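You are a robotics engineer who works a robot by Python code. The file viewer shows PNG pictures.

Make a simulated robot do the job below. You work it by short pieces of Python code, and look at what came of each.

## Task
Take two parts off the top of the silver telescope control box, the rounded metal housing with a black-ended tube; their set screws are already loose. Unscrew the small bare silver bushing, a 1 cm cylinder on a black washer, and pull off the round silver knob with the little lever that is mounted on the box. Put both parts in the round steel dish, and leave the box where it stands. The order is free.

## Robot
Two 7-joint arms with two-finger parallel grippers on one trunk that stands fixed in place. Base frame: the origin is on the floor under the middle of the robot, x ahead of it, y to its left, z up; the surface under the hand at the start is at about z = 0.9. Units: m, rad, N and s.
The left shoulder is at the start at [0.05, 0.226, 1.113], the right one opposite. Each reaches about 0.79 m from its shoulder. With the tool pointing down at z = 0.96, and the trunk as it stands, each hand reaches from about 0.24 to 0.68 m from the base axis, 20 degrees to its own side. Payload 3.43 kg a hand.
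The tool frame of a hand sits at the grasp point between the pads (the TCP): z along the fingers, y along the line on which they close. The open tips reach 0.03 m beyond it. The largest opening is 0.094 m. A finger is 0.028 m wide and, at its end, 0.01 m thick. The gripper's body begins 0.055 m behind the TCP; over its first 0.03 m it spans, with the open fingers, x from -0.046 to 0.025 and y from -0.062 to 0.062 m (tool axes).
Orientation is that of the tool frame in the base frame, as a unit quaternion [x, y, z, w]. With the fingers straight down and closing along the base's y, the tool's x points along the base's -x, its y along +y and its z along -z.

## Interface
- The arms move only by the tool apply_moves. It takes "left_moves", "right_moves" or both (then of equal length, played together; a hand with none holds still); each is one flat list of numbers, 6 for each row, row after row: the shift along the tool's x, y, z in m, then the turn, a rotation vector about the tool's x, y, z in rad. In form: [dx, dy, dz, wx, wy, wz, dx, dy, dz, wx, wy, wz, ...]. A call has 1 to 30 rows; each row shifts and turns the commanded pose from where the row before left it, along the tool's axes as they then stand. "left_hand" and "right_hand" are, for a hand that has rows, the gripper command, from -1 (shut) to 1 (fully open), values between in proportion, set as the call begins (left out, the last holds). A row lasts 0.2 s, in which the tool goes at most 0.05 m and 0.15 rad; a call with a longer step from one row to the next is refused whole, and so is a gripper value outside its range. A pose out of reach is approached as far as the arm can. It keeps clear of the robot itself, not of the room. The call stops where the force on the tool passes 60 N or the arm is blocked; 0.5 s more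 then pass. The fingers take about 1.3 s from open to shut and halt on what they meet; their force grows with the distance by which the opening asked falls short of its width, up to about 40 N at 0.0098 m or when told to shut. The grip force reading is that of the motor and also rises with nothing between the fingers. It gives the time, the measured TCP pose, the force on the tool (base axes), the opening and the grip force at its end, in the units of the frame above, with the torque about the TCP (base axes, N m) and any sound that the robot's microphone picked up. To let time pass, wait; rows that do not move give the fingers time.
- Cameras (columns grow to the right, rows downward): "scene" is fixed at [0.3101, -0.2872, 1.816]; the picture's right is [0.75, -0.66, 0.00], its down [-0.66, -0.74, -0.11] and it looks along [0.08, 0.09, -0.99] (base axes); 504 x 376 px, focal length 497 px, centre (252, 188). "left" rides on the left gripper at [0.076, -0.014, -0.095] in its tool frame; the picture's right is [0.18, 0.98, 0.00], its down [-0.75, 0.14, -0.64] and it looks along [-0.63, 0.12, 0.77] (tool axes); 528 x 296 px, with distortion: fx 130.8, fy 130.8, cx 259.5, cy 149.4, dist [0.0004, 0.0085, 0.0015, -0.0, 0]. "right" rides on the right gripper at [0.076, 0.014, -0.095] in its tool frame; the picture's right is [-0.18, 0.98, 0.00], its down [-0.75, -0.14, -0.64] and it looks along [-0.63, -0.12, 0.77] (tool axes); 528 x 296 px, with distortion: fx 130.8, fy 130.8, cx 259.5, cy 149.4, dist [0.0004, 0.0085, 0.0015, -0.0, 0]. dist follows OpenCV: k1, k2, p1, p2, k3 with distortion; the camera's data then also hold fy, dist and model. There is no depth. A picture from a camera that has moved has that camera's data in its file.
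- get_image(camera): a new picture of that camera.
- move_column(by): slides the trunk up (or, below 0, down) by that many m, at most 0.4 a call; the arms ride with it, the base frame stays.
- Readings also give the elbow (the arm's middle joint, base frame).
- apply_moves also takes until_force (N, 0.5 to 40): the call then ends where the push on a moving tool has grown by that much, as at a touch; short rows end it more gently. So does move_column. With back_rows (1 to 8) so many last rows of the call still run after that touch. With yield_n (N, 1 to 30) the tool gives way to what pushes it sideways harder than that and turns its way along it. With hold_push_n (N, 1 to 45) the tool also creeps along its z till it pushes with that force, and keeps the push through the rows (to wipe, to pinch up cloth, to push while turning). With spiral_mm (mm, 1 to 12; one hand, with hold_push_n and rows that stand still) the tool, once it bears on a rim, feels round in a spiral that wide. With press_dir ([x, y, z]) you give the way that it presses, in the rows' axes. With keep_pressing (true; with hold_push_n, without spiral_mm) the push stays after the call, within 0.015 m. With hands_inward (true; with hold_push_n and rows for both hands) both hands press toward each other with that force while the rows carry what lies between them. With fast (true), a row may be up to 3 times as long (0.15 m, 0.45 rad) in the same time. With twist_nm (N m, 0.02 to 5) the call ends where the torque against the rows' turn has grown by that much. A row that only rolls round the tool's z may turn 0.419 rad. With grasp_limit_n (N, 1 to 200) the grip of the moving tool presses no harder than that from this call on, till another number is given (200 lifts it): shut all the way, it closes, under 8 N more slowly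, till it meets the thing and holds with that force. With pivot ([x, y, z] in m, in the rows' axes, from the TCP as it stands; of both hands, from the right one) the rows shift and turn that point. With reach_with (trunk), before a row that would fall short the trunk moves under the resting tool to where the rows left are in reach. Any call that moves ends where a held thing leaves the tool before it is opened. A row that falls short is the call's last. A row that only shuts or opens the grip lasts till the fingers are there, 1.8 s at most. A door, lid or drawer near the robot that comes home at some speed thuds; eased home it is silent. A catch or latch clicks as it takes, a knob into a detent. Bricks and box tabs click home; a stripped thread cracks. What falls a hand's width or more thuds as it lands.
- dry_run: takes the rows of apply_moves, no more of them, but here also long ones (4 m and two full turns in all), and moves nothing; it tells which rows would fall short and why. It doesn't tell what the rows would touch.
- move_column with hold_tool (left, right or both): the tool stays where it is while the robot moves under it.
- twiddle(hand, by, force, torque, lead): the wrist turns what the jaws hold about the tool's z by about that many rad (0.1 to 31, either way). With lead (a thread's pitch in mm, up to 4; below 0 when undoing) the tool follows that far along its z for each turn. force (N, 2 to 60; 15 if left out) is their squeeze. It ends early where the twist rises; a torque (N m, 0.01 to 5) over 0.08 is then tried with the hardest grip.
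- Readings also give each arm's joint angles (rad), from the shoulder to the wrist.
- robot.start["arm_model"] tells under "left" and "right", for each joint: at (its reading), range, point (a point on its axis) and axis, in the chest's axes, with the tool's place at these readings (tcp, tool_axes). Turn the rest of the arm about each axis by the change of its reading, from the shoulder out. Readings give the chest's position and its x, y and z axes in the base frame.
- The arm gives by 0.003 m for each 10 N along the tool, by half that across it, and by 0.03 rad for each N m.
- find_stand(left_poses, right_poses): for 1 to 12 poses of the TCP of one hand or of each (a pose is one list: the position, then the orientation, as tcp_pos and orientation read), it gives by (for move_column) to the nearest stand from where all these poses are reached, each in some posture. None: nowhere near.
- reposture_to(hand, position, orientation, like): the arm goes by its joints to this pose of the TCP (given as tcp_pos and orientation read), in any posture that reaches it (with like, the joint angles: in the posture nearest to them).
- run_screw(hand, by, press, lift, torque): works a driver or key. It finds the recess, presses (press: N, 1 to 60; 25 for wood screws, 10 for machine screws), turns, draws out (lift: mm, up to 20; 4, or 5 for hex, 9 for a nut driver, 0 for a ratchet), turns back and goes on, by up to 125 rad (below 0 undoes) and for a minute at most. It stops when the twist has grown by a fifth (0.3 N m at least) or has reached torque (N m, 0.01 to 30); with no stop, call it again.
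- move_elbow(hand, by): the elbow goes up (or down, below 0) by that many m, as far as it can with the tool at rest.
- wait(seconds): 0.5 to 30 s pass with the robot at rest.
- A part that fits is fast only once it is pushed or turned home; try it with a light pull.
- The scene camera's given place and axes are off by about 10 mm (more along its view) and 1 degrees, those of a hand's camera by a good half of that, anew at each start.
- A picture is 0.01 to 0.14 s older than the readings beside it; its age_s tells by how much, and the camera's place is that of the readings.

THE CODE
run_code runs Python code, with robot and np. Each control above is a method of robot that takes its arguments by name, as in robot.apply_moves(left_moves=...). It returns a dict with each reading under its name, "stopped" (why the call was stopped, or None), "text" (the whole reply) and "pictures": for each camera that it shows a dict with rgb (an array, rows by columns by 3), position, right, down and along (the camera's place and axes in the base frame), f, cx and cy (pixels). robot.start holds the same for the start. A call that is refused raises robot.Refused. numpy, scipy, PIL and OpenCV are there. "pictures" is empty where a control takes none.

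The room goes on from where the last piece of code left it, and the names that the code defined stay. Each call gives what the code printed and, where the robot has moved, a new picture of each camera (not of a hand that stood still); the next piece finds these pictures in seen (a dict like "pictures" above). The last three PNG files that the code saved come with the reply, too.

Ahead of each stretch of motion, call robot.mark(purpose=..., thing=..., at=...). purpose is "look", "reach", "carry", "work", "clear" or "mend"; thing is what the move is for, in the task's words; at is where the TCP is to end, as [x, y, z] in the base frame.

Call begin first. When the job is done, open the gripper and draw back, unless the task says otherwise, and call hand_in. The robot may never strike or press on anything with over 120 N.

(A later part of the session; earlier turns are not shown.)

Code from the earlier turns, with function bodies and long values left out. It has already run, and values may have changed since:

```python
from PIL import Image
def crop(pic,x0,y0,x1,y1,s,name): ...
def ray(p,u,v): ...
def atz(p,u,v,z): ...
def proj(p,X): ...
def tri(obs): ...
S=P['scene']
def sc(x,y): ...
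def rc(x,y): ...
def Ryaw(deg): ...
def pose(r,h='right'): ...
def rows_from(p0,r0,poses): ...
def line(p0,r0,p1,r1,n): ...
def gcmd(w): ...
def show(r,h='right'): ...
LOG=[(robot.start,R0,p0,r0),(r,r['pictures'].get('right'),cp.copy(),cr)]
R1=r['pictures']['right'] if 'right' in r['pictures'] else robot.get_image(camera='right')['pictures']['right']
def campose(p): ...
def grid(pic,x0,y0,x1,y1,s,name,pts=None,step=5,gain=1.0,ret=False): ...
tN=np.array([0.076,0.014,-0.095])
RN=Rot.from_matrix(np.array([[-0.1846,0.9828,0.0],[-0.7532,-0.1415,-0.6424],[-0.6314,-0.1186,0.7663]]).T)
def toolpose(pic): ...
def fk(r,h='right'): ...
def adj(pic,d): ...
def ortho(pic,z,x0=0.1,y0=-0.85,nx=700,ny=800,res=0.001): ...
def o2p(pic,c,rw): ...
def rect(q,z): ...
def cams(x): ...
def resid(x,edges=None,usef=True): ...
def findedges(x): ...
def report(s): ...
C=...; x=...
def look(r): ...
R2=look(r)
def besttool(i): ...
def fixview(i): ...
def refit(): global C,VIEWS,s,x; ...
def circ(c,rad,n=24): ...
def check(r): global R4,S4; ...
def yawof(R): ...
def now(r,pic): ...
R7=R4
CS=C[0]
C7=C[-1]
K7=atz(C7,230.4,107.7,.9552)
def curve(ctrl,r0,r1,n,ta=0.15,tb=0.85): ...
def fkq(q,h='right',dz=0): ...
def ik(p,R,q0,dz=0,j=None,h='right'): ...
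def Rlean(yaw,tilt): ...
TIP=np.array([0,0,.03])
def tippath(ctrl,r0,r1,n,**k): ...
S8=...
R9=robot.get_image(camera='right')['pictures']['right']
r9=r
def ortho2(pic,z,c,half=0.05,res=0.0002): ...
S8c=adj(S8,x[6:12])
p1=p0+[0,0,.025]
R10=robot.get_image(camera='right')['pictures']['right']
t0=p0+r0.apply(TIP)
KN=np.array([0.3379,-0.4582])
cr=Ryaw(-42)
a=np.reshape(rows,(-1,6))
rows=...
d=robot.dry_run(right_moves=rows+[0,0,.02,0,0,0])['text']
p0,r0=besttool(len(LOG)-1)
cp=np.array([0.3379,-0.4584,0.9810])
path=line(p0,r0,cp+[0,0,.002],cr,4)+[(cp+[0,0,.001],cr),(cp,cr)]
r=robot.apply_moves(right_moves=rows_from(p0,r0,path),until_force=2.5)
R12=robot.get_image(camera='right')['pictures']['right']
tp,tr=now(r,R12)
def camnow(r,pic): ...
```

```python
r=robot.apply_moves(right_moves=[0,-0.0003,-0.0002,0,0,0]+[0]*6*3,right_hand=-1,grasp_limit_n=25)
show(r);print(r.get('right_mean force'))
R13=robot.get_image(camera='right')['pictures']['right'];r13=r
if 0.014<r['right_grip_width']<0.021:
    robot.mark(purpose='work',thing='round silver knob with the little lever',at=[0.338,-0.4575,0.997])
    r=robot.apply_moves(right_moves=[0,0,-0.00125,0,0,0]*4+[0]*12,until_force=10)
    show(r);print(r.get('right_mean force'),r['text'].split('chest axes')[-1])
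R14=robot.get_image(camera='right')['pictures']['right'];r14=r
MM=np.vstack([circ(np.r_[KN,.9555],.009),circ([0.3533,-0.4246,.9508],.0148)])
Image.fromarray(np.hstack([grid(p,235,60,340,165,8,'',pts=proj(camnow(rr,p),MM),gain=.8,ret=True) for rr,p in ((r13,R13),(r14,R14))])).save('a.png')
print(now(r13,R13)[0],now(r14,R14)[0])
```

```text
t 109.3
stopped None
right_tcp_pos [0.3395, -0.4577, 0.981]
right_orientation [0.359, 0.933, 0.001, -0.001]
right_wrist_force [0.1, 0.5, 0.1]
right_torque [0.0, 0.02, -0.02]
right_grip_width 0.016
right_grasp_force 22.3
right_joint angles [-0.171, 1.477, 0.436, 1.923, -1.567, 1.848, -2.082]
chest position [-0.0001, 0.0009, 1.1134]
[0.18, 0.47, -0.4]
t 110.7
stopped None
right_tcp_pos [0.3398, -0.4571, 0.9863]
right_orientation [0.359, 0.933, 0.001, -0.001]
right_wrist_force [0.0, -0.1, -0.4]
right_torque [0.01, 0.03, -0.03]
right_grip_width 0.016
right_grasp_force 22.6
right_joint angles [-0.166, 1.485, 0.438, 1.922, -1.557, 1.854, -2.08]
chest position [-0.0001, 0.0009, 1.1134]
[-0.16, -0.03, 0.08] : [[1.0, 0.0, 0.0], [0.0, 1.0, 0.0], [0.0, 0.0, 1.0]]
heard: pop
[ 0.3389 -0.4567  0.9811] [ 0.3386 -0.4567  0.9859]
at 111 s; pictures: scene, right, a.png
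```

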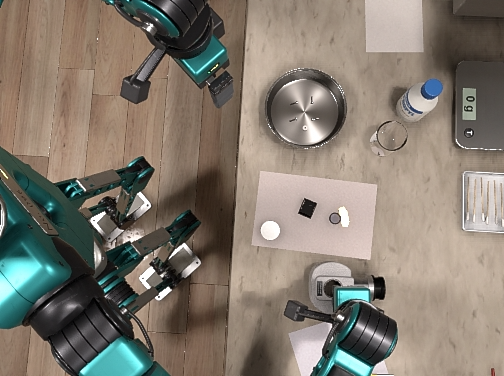

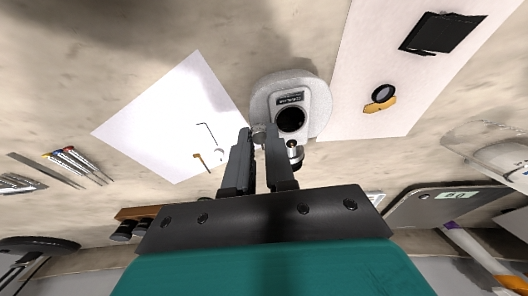

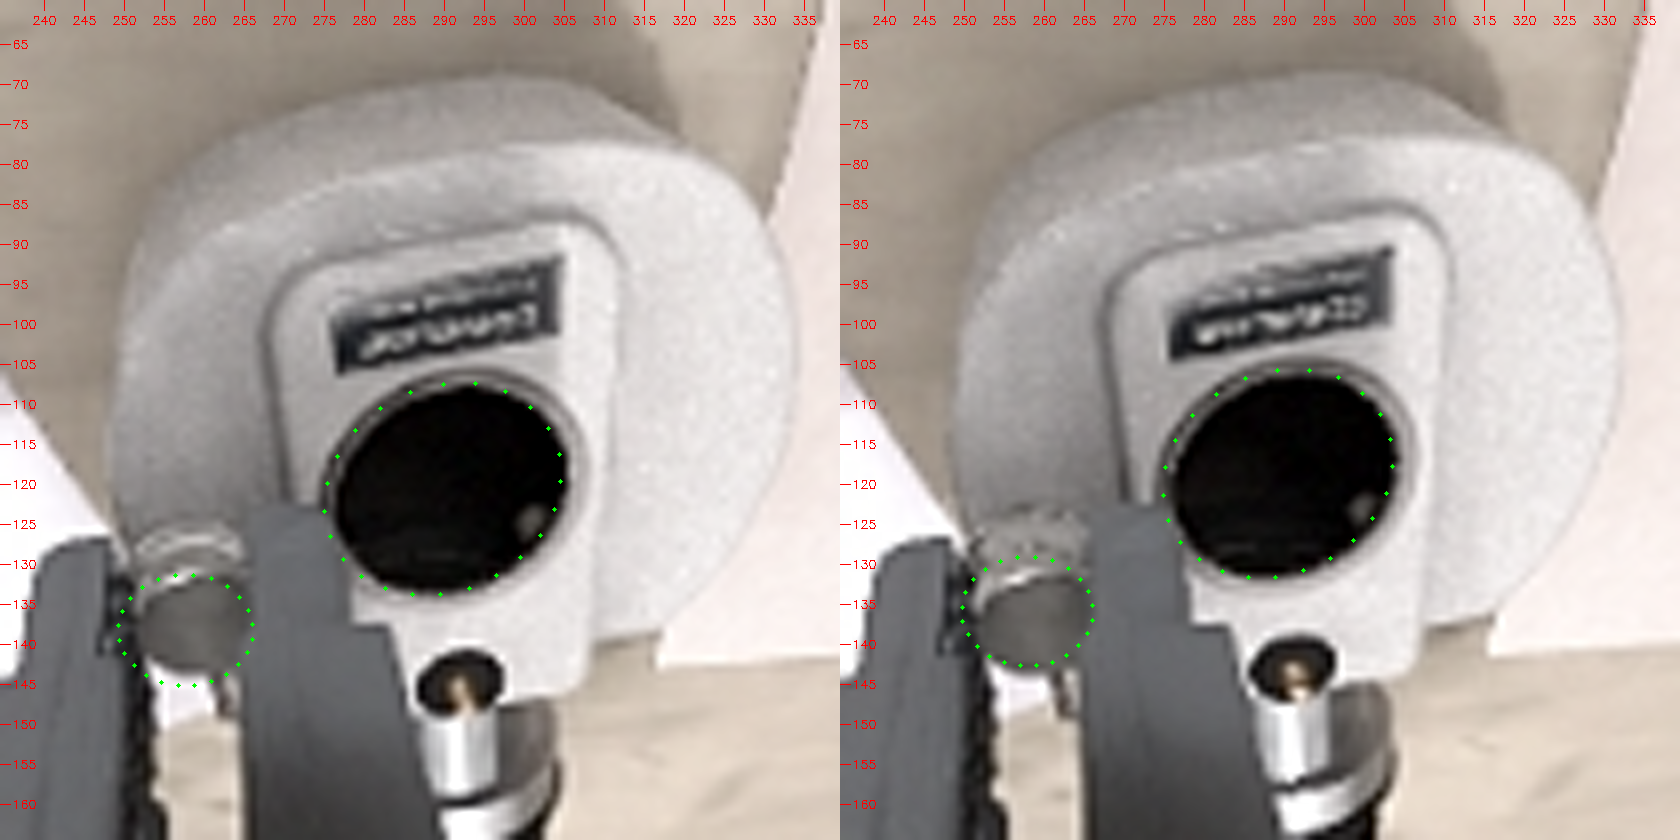

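```python
p0,r0=now(r14,R14);t0=p0+r0.apply(TIP)
PK=np.array([0.5685,-0.1703]);cr=Ryaw(-25)
path=tippath([t0,t0+[0,0,.022],t0+[0,0,.055],np.r_[PK,1.01],np.r_[PK,0.95]],r0,cr,20,ta=.25,tb=.9)
cp=path[-1][0]
rows=rows_from(p0,r0,path);a=np.reshape(rows,(-1,6));print(np.linalg.norm(a[:,:3],axis=1))
print(np.array([p+R.apply(TIP) for p,R in path]))
d=robot.dry_run(right_moves=rows+rows_from(cp,cr,line(cp,cr,cp-[0,0,.035],cr,6)))['text'];print(d)
if 'every row' in d:
    robot.mark(purpose='carry',thing='round silver knob with the little lever',at=[0.5685,-0.1703,0.947])
    r=robot.apply_moves(right_moves=rows);show(r);print(r['text'].split('chest axes')[-1])
    R15=robot.get_image(camera='right')['pictures']['right'];r15=r
    tp,tr=now(r,R15);print('tip',tp+tr.apply(TIP))
    foot=np.r_[PK,.913]+cr.apply([[i*.014,j*.022,0] for i in(-1,0,1) for j in (-1,1)])
    grid(R15,170,30,370,180,7,'a.png',pts=proj(camnow(r,R15),np.vstack([circ(np.r_[PK,.913],.0085,12),foot])),step=10,gain=.8)
    S15=robot.get_image(camera='scene')['pictures']['scene']
    Image.fromarray(np.hstack([grid(p,295,250,390,330,8,'',ret=True) for p in (S,S15)])).save('b.png')
```

```text
[0.0059 0.0076 0.0091 0.0104 0.011  0.0191 0.0253 0.03   0.0337 0.0366
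 0.0385 0.0376 0.0345 0.0309 0.0268 0.0225 0.0183 0.0145 0.0114 0.0088]
[[ 0.3386 -0.4567  0.9618]
 [ 0.3386 -0.4567  0.9694]
 [ 0.3386 -0.4567  0.9785]
 [ 0.3386 -0.4567  0.9888]
 [ 0.3412 -0.4534  0.999 ]
 [ 0.3528 -0.439   1.0039]
 [ 0.3685 -0.4194  1.0068]
 [ 0.3872 -0.3961  1.0087]
 [ 0.4083 -0.3698  1.0098]
 [ 0.4312 -0.3413  1.0103]
 [ 0.4553 -0.3113  1.0104]
 [ 0.4788 -0.282   1.0095]
 [ 0.5004 -0.2552  1.0071]
 [ 0.5195 -0.2313  1.003 ]
 [ 0.5359 -0.211   0.997 ]
 [ 0.5491 -0.1945  0.9893]
 [ 0.5589 -0.1823  0.9798]
 [ 0.565  -0.1747  0.9691]
 [ 0.5678 -0.1711  0.9587]
 [ 0.5685 -0.1703  0.95  ]]
right hand would fall short: row 16, 17, 18, 19, 24 (row 16: joint 1, 2 at its end (1 is at the shoulder); short by 0.017 m and 0.017 rad; another posture of the arm reaches the last pose; with reach_with the robot looks for a place from which the rows are in reach)
at 111 s; pictures: scene
```

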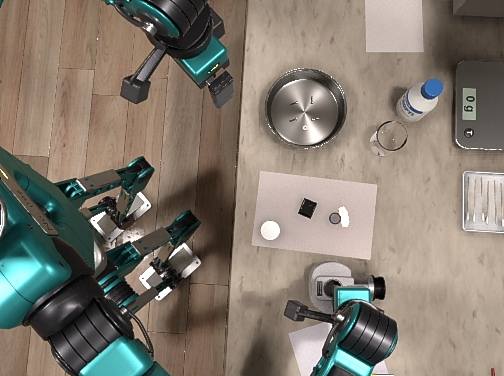

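```python
CS=C[0];Sn=adj(seen['scene'],x[6:12])
for n,(u,v) in dict(c=(303.8,111.4),h1=(311.6,102.3),t1=(311,96),h2=(311.5,119),t2=(318.7,118),h3=(295.7,118.2),t3=(289,121),h4=(296.5,101.8),t4=(289.5,104),bush=(304.7,127.3)).items(): print(n,atz(CS,u,v,.915))
for PKx in ([0.565,-0.172],):
  for yw,tl in ((-25,0),(-10,8),(10,15),(15,15),(15,17),(20,15),(20,17),(25,15)):
    for zz in (.04,.055):
        PK=np.array(PKx);cr=Rlean(yw,tl)
        path=tippath([t0,t0+[0,0,.018],t0+[0,0,zz],np.r_[PK,0.995],np.r_[PK,0.95]],r0,cr,20,ta=.17,tb=.95)
        cp=path[-1][0];rows=rows_from(p0,r0,path)
        print(yw,tl,zz,robot.dry_run(right_moves=rows+rows_from(cp,cr,line(cp,cr,cp-[0,0,.034],cr,6)))['text'][:130],ik(cp-[0,0,.032],cr,np.array([-1.1,2.5,1.1,1.4,-1.3,1.5,-2.5]))[:2])
```

```text
c [ 0.5351 -0.1558  0.915 ]
h1 [ 0.5576 -0.1526  0.915 ]
t1 [ 0.5649 -0.1429  0.915 ]
h2 [ 0.5361 -0.176   0.915 ]
t2 [ 0.5473 -0.1835  0.915 ]
h3 [ 0.5152 -0.1553  0.915 ]
t3 [ 0.5024 -0.151   0.915 ]
h4 [ 0.5373 -0.1331  0.915 ]
t4 [ 0.5247 -0.1275  0.915 ]
bush [ 0.5161 -0.1792  0.915 ]
-25 0 0.04 right hand would fall short: row 16, 17, 18, 19, 24 (row 16: joint 1, 2 at its end (1 is at the shoulder); short by 0.011 m and 0. (array([-1.1519,  2.5656,  1.0143,  1.4392, -1.1765,  1.2462, -1.9899]), np.float64(0.04350277351362064))
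-25 0 0.055 right hand would fall short: row 16, 17, 18, 19, 24 (row 16: joint 1, 2 at its end (1 is at the shoulder); short by 0.01 m and 0.0 (array([-1.1519,  2.5656,  1.0143,  1.4392, -1.1765,  1.2462, -1.9899]), np.float64(0.04350277351362064))
-10 8 0.04 right hand would fall short: row 17, 18, 19, 24 (row 17: joint 1, 2 at its end (1 is at the shoulder); short by 0.005 m and 0.0 ra (array([-1.1519,  2.5656,  1.0242,  1.5085, -1.3152,  1.1792, -2.1451]), np.float64(0.02748354204560891))
-10 8 0.055 right hand would fall short: row 17, 18, 19, 24 (row 17: joint 1, 2 at its end (1 is at the shoulder); short by 0.005 m and 0.0 ra (array([-1.1519,  2.5656,  1.0242,  1.5085, -1.3152,  1.1792, -2.1451]), np.float64(0.02748354204560891))
10 15 0.04 right hand would fall short: row 24 (row 24: joint 1, 2 at its end (1 is at the shoulder); short by 0.006 m and 0.0 rad; another p (array([-1.1519,  2.5656,  1.0028,  1.5394, -1.3713,  1.0594, -2.441 ]), np.float64(0.00419841752568644))
10 15 0.055 right hand would fall short: row 24 (row 24: joint 1, 2 at its end (1 is at the shoulder); short by 0.006 m and 0.0 rad; another p (array([-1.1519,  2.5656,  1.0028,  1.5394, -1.3713,  1.0594, -2.441 ]), np.float64(0.00419841752568644))
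15 15 0.04 right hand would fall short: row 26 (row 26: joint 1, 2 at its end (1 is at the shoulder); short by 0.004 m and 0.0 rad; another p (array([-1.1519,  2.5656,  0.9965,  1.5267, -1.3424,  1.0457, -2.5514]), np.float64(0.0021485000943768516))
15 15 0.055 every row is in reach (array([-1.1519,  2.5656,  0.9965,  1.5267, -1.3424,  1.0457, -2.5514]), np.float64(0.0021485000943768516))
15 17 0.04 every row is in reach (array([-1.1519,  2.5526,  0.9978,  1.5546, -1.3823,  1.018 , -2.5201]), np.float64(2.907043621906888e-06))
15 17 0.055 every row is in reach (array([-1.1519,  2.5526,  0.9978,  1.5546, -1.3823,  1.018 , -2.5201]), np.float64(2.907043621906888e-06))
20 15 0.04 every row is in reach (array([-1.1519,  2.5656,  0.9901,  1.5131, -1.3107,  1.034 , -2.6643]), np.float64(0.00047679909014745523))
20 15 0.055 every row is in reach (array([-1.1519,  2.5656,  0.9901,  1.5131, -1.3107,  1.034 , -2.6643]), np.float64(0.00047679909014745523))
20 17 0.04 every row is in reach (array([-1.1519,  2.5437,  0.9949,  1.548 , -1.3527,  1.0042, -2.634 ]), np.float64(2.9069773430021455e-06))
20 17 0.055 every row is in reach (array([-1.1519,  2.5437,  0.9949,  1.548 , -1.3527,  1.0042, -2.634 ]), np.float64(2.9069773430021455e-06))
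25 15 0.04 every row is in reach (array([-1.1519,  2.562 ,  0.9853,  1.5025, -1.2796,  1.0246, -2.7779]), np.float64(3.3903216260107623e-06))
25 15 0.055 every row is in reach (array([-1.1519,  2.562 ,  0.9853,  1.5025, -1.2796,  1.0246, -2.7779]), np.float64(3.3903216260107623e-06))
at 111 s; pictures: scene
```

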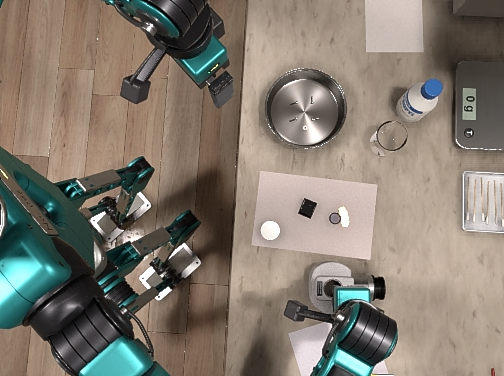

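```python
PK=np.array([0.565,-0.174]);cr=Rlean(15,17)
path=tippath([t0,t0+[0,0,.02],t0+[0,0,.055],np.r_[PK,0.995],np.r_[PK,0.952]],r0,cr,20,ta=.17,tb=.97)
cp=path[-1][0]
rows=rows_from(p0,r0,path);a=np.reshape(rows,(-1,6));print(np.linalg.norm(a[:,:3],axis=1),np.linalg.norm(a[:,3:],axis=1))
print(np.array([p+R.apply(TIP) for p,R in path])[-8:])
d=robot.dry_run(right_moves=rows+rows_from(cp,cr,line(cp,cr,cp-[0,0,.035],cr,6)))['text'];print(d)
if 'every row' in d:
    robot.mark(purpose='carry',thing='round silver knob with the little lever',at=list(map(float,cp-[0,0,.033])))
    r=robot.apply_moves(right_moves=rows);show(r);print(r['text'].split('chest axes')[-1])
    R15=robot.get_image(camera='right')['pictures']['right'];r15=r
    tp,tr=now(r,R15);print('tip',tp+tr.apply(TIP))
    foot=np.r_[PK,.913]+Ryaw(15).apply([[i*.014,j*.022,0] for i in(-1,0,1) for j in (-1,1)])
    grid(R15,170,40,370,190,7,'a.png',pts=proj(camnow(r,R15),np.vstack([circ(np.r_[PK,.913],.0085,12),foot])),step=10,gain=.8)
    S15=robot.get_image(camera='scene')['pictures']['scene']
    Image.fromarray(np.hstack([grid(p,295,250,390,330,8,'',ret=True) for p in (S,S15)])).save('b.png')
```

```text
[0.0056 0.0072 0.0088 0.0102 0.0109 0.0183 0.0241 0.0286 0.0321 0.0347
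 0.0364 0.0358 0.0329 0.0295 0.0258 0.0217 0.0176 0.0136 0.0102 0.0075] [0.     0.     0.     0.     0.0015 0.0232 0.0525 0.0807 0.1044 0.121
 0.1286 0.1268 0.1162 0.0988 0.0771 0.0542 0.0328 0.0152 0.0029 0.    ]
[[ 0.4951 -0.2613  0.9979]
 [ 0.5139 -0.2379  0.994 ]
 [ 0.53   -0.2177  0.989 ]
 [ 0.5433 -0.201   0.9829]
 [ 0.5536 -0.1883  0.9758]
 [ 0.5605 -0.1796  0.9678]
 [ 0.5641 -0.1751  0.9594]
 [ 0.565  -0.174   0.952 ]]
every row is in reach
t 115.2
stopped None
right_tcp_pos [0.5571, -0.1769, 0.983]
right_orientation [-0.13, 0.981, 0.019, 0.146]
right_wrist_force [0.4, 0.5, 0.3]
right_torque [0.0, 0.02, 0.01]
right_grip_width 0.016
right_grasp_force 21.7
right_joint angles [-1.073, 2.56, 0.986, 1.534, -1.299, 1.063, -2.567]
chest position [-0.0001, 0.0009, 1.113]
: [[1.0, 0.0, 0.0], [0.0, 1.0, 0.0], [0.0, 0.0, 1.0]]
tip [ 0.5654 -0.1739  0.9534]
at 115 s; pictures: scene, right, a.png, b.png
```

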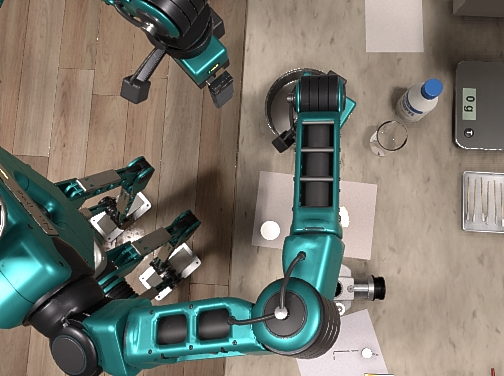

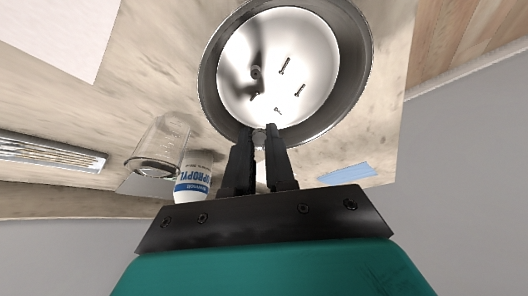

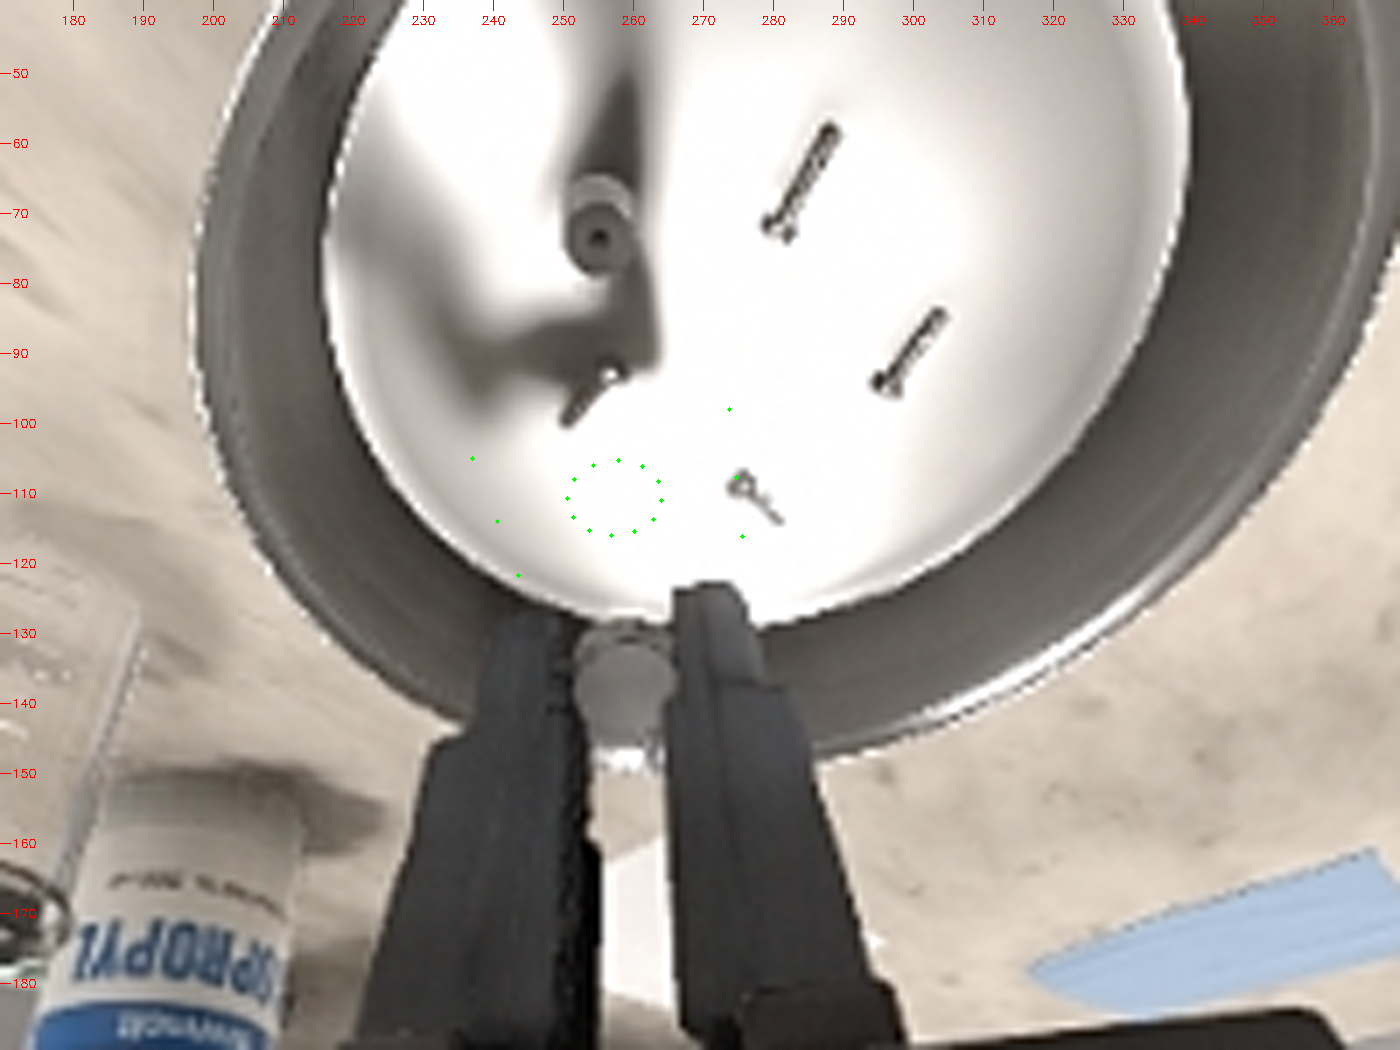

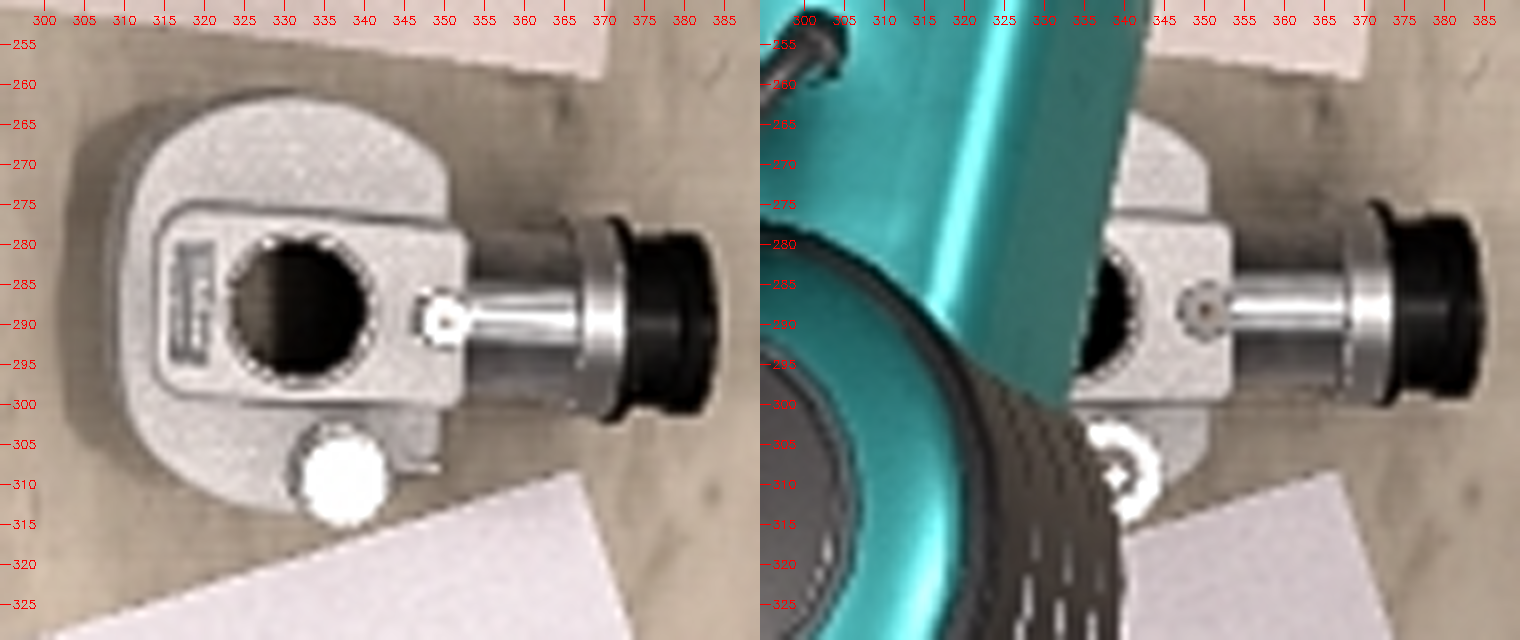

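```python
p0,r0=now(r15,R15)
cp=np.r_[0.5645,-0.1755,0.9185]-cr.apply(TIP)
path=line(p0,r0,cp+[0,0,.006],cr,6)+[(cp+[0,0,.006-.0018*k],cr) for k in range(1,6)]
r=robot.apply_moves(right_moves=rows_from(p0,r0,path),until_force=2.5);show(r)
R16=robot.get_image(camera='right')['pictures']['right'];r16=r
tp,tr=now(r,R16);print('tip',tp+tr.apply(TIP))
grid(R16,200,75,330,175,10,'a.png',step=10,gain=.8)
```

```text
t 118.0
stopped stopped in row 11 (right hand): the force on the tool changed by as much as was asked; the commanded pose now lies on the row's line, as far along as the tool got
right_tcp_pos [0.5557, -0.1776, 0.9472]
right_orientation [-0.13, 0.981, 0.019, 0.146]
right_wrist_force [0.0, 0.3, 0.4]
right_torque [-0.03, -0.01, 0.02]
right_grip_width 0.016
right_grasp_force 22.3
right_joint angles [-1.117, 2.562, 0.944, 1.557, -1.344, 0.988, -2.536]
chest position [-0.0001, 0.0009, 1.1131]
tip [ 0.5639 -0.1749  0.9187]
at 118 s; pictures: scene, right, a.png
```

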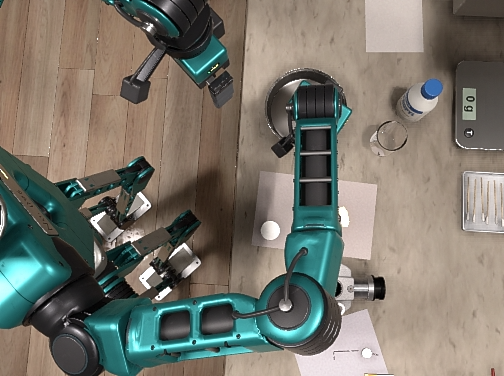

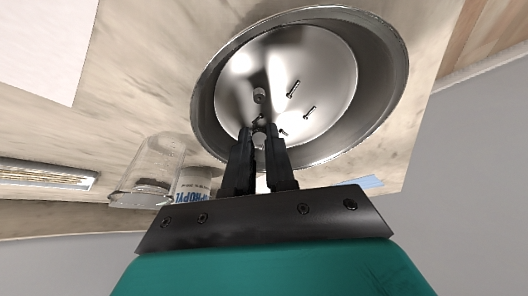

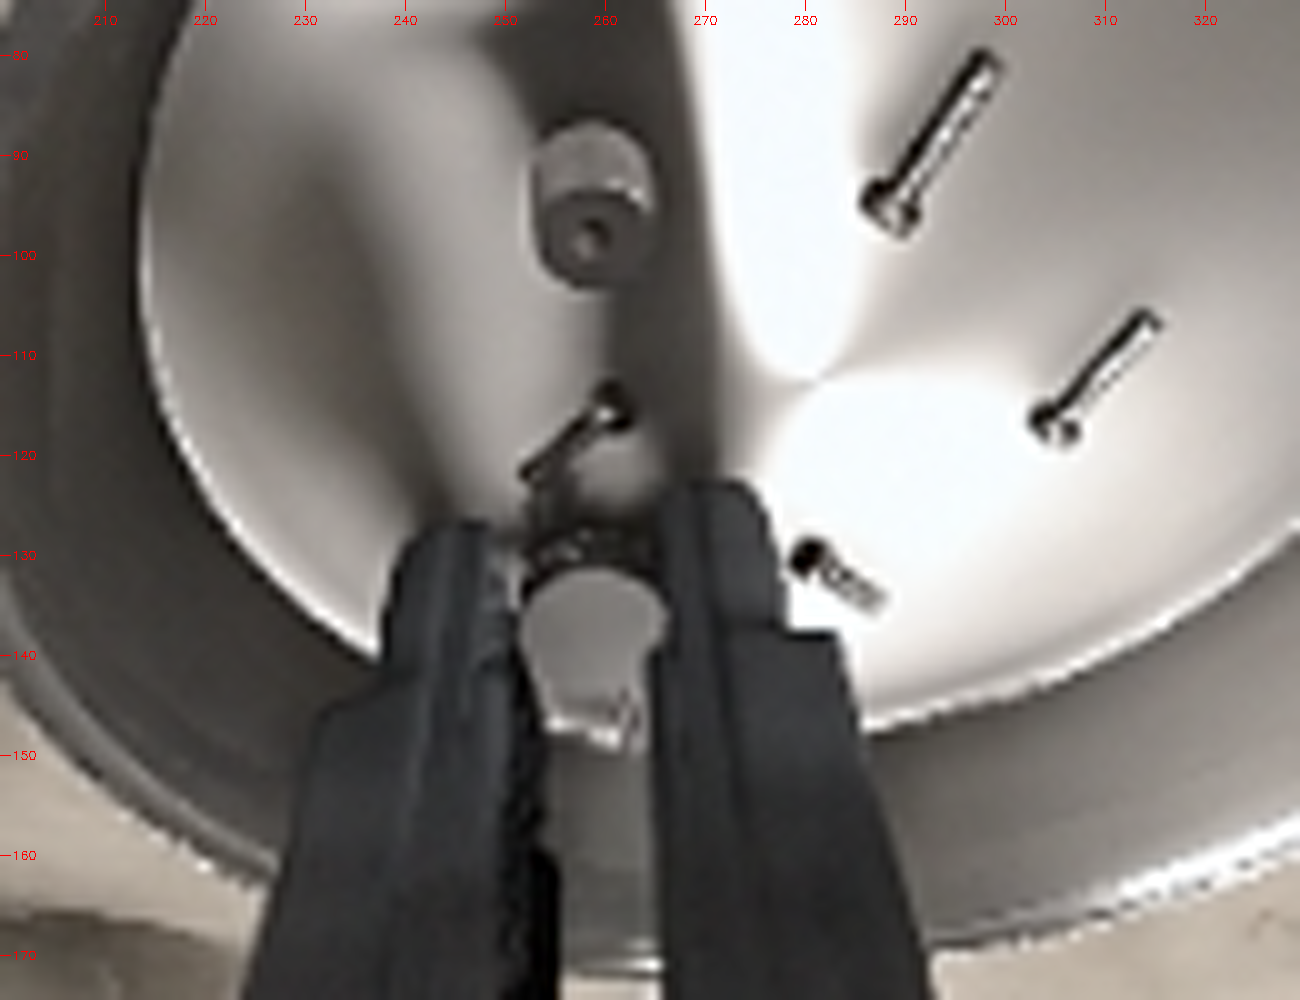

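```python
p0,r0=now(r16,R16)
p1=p0+[-.004,-.001,.035]
r2=Ryaw(5);p2=np.array([0.36,-0.27,1.10])
rows2=rows_from(p1,r0,curve([p1,p1+[-.02,-.008,.07],p2],r0,r2,10))
rows1=[0.]*12+rows_from(p0,r0,line(p0,r0,p1,r0,3))
d=robot.dry_run(right_moves=rows1+rows2)['text'];print(d,np.linalg.norm(np.reshape(rows2,(-1,6))[:,:3],axis=1))
if 'every row' in d:
    robot.mark(purpose='clear',thing='round silver knob with the little lever',at=list(map(float,p2)))
    r=robot.apply_moves(right_moves=rows1,right_hand=gcmd(0.022));show(r);print(r['text'].split('chest axes')[-1])
    R17=robot.get_image(camera='right')['pictures']['right']
    r=robot.apply_moves(right_moves=rows2,right_hand=1);show(r);print(r['text'].split('chest axes')[-1])
    grid(R17,195,45,335,155,9,'a.png',step=10,gain=1.2)
    SE=robot.get_image(camera='scene')['pictures']['scene']
    Image.fromarray(np.hstack([grid(p,245,55,445,376,4,'',ret=True,step=50) for p in (S,SE)])).save('b.png')
    Image.fromarray(np.hstack([grid(SE,260,65,350,155,9,'',ret=True,step=50),grid(SE,297,245,390,335,9,'',ret=True,step=50)])).save('c.png')
```

```text
every row is in reach [0.011  0.0171 0.0231 0.0286 0.0327 0.0345 0.0337 0.03   0.024  0.0161]
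t 119.9
stopped None
right_tcp_pos [0.551, -0.1801, 0.9835]
right_orientation [-0.128, 0.981, 0.019, 0.147]
right_wrist_force [-0.3, 0.5, 0.0]
right_torque [0.0, -0.02, -0.04]
right_grip_width 0.0219
right_grasp_force 0.0
right_joint angles [-1.047, 2.546, 0.962, 1.567, -1.293, 1.051, -2.56]
chest position [-0.0001, 0.0009, 1.1131]
: [[1.0, 0.0, 0.0], [0.0, 1.0, 0.0], [0.0, 0.0, 1.0]]
t 122.4
stopped None
right_tcp_pos [0.3602, -0.2729, 1.1014]
right_orientation [-0.043, 0.999, 0.0, 0.001]
right_wrist_force [-0.2, -0.1, 0.4]
right_torque [0.02, 0.01, -0.02]
right_grip_width 0.0933
right_grasp_force 0.0
right_joint angles [-0.55, 2.119, 0.96, 1.988, -1.016, 1.658, -2.396]
chest position [0.0004, 0.0009, 1.1136]
: [[1.0, 0.0, -0.0001], [0.0, 1.0, -0.0001], [0.0001, 0.0001, 1.0]]
at 122 s; pictures: scene, right, a.png, b.png, c.png
```

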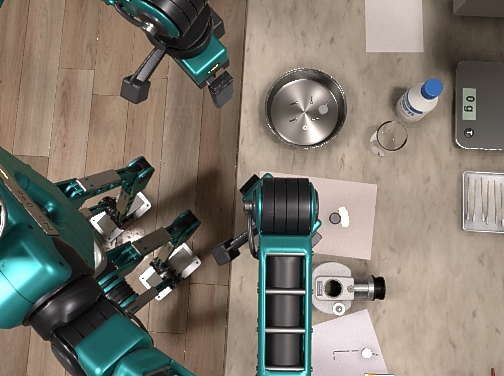

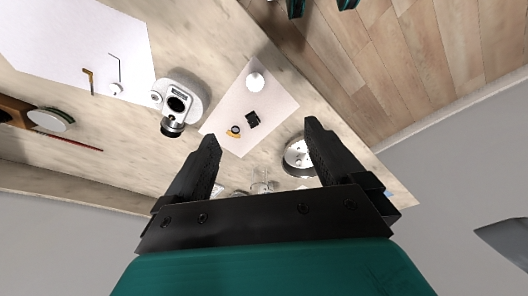

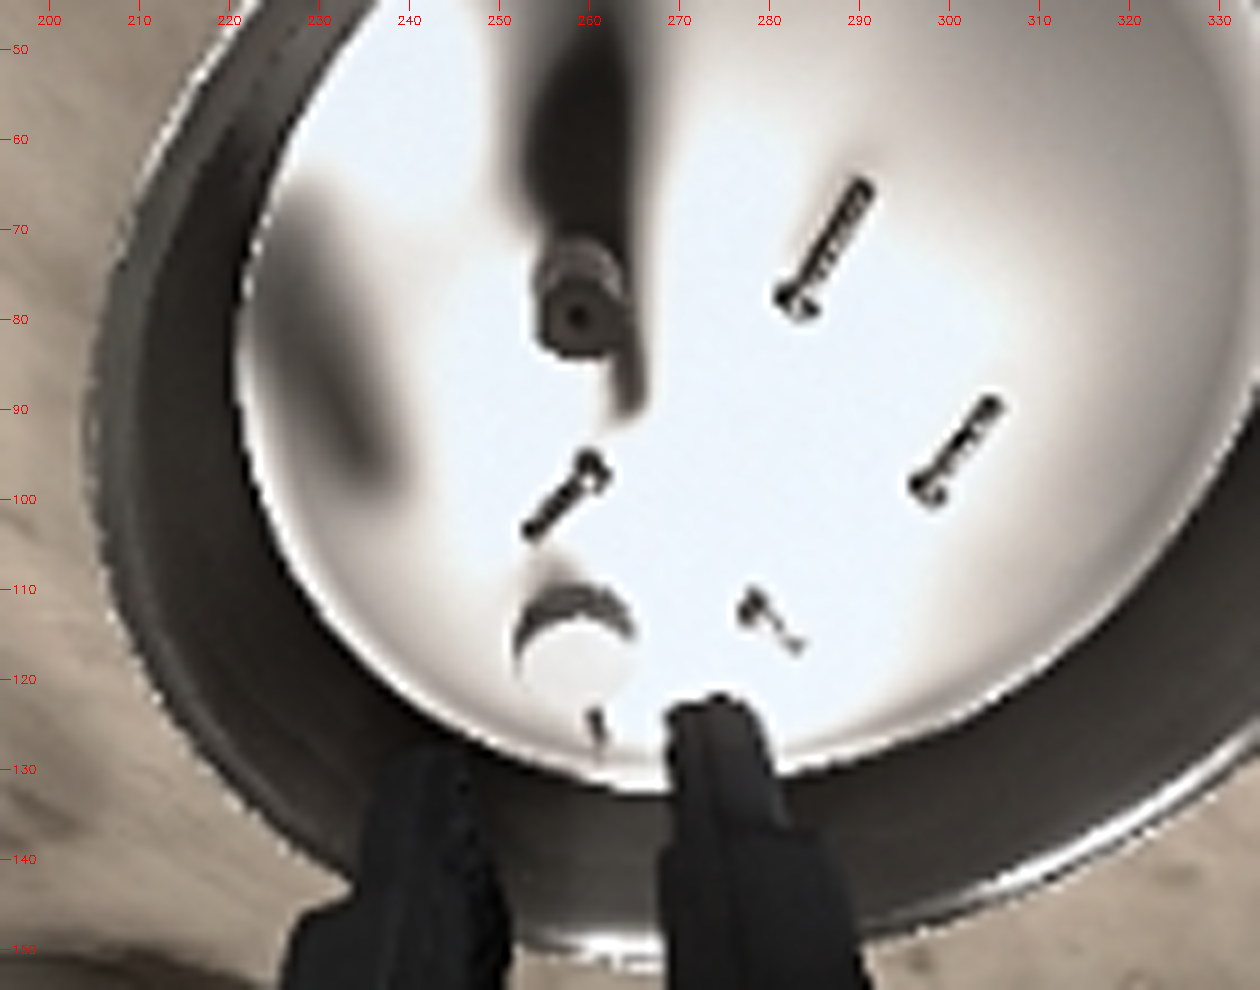

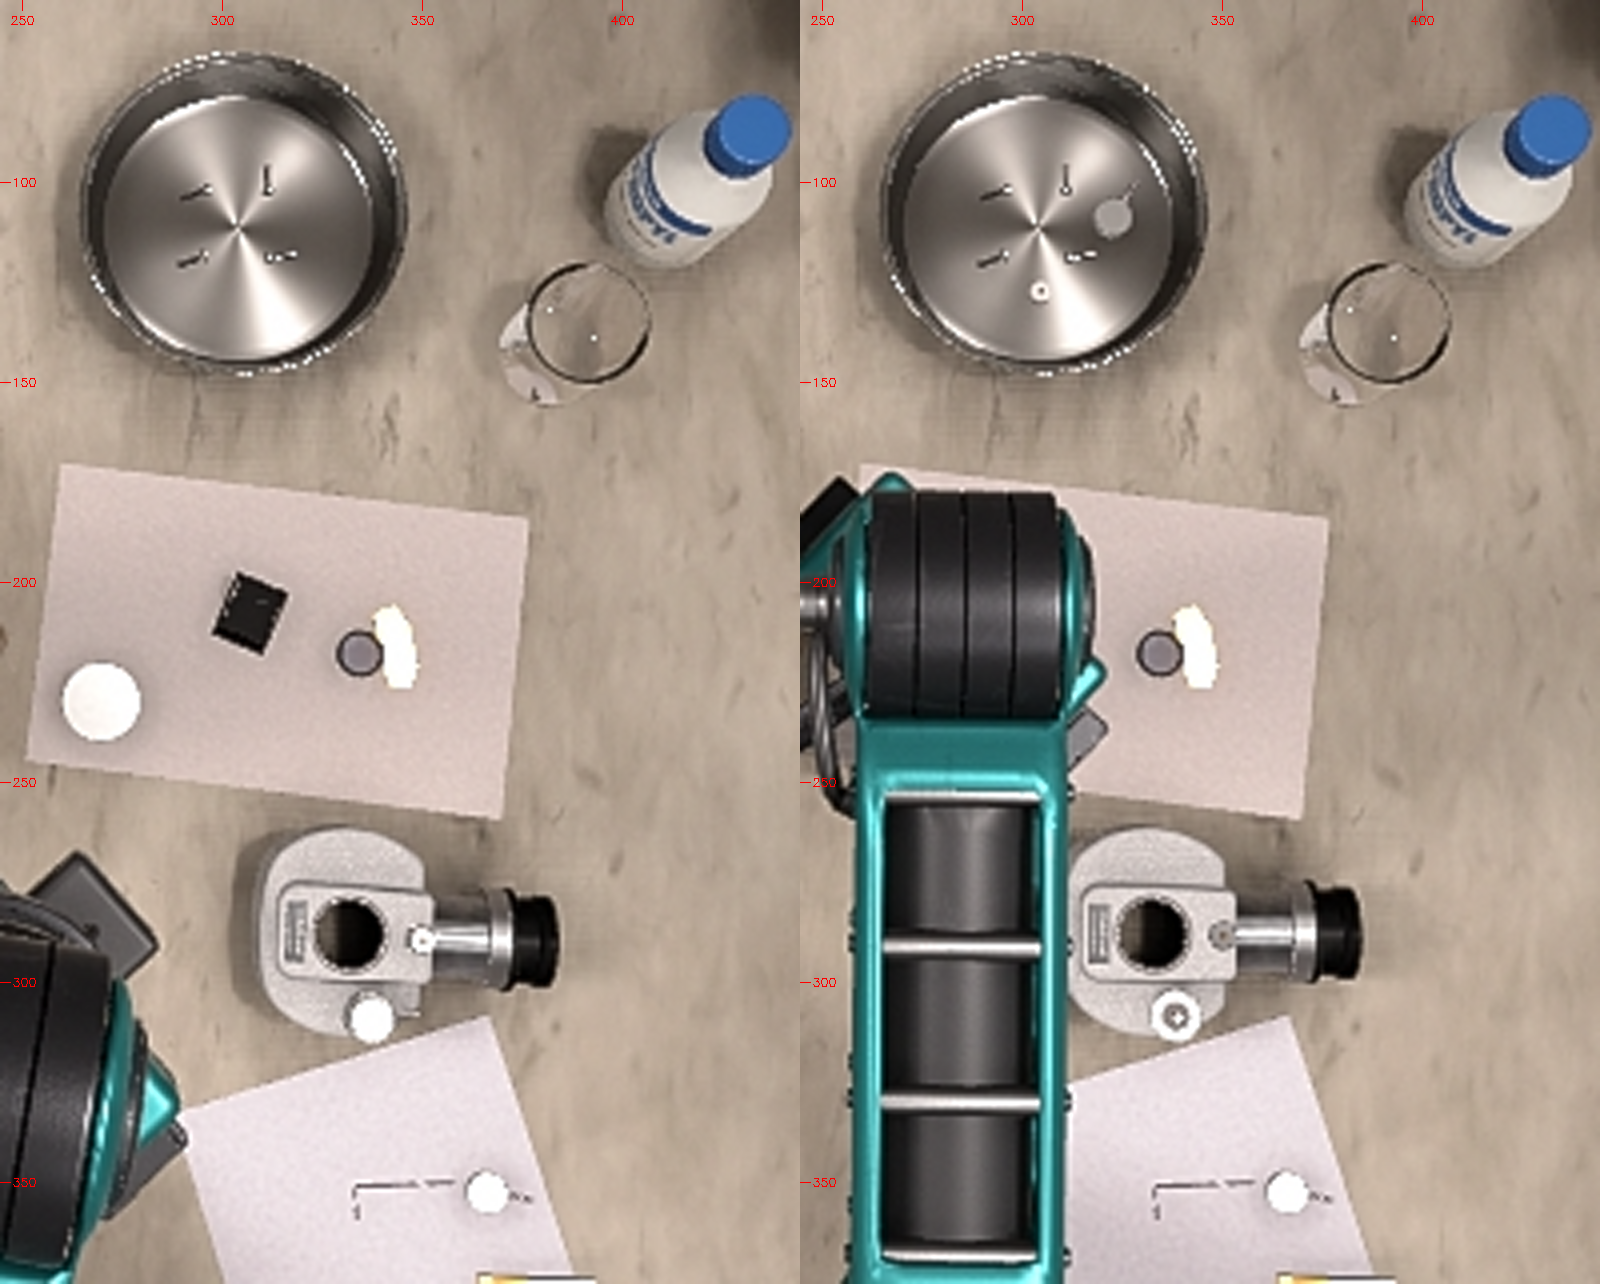

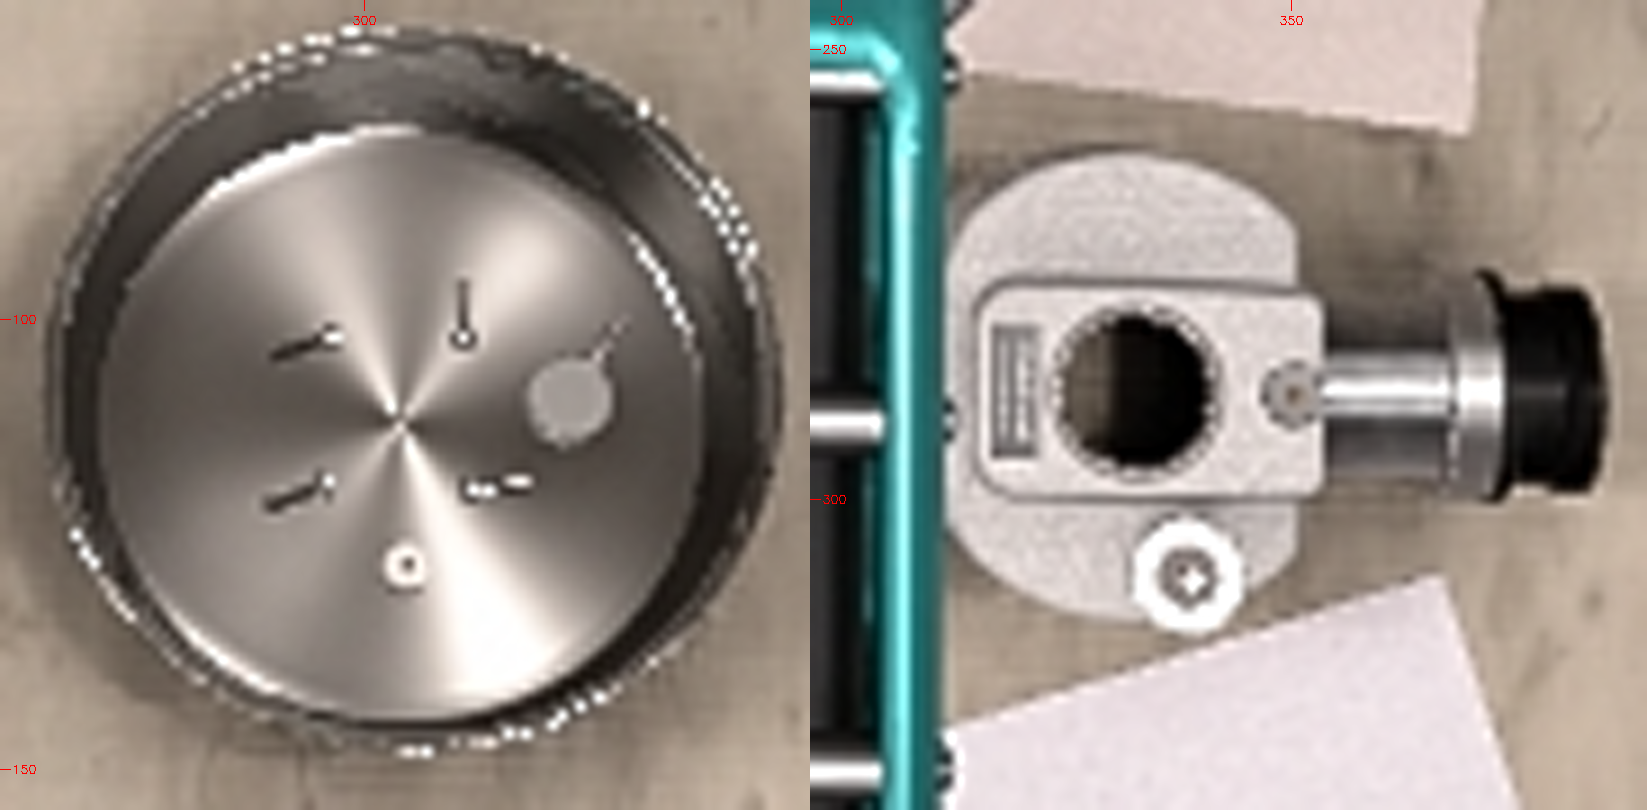

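Request:
hand_in()

```text
Handed in.
```

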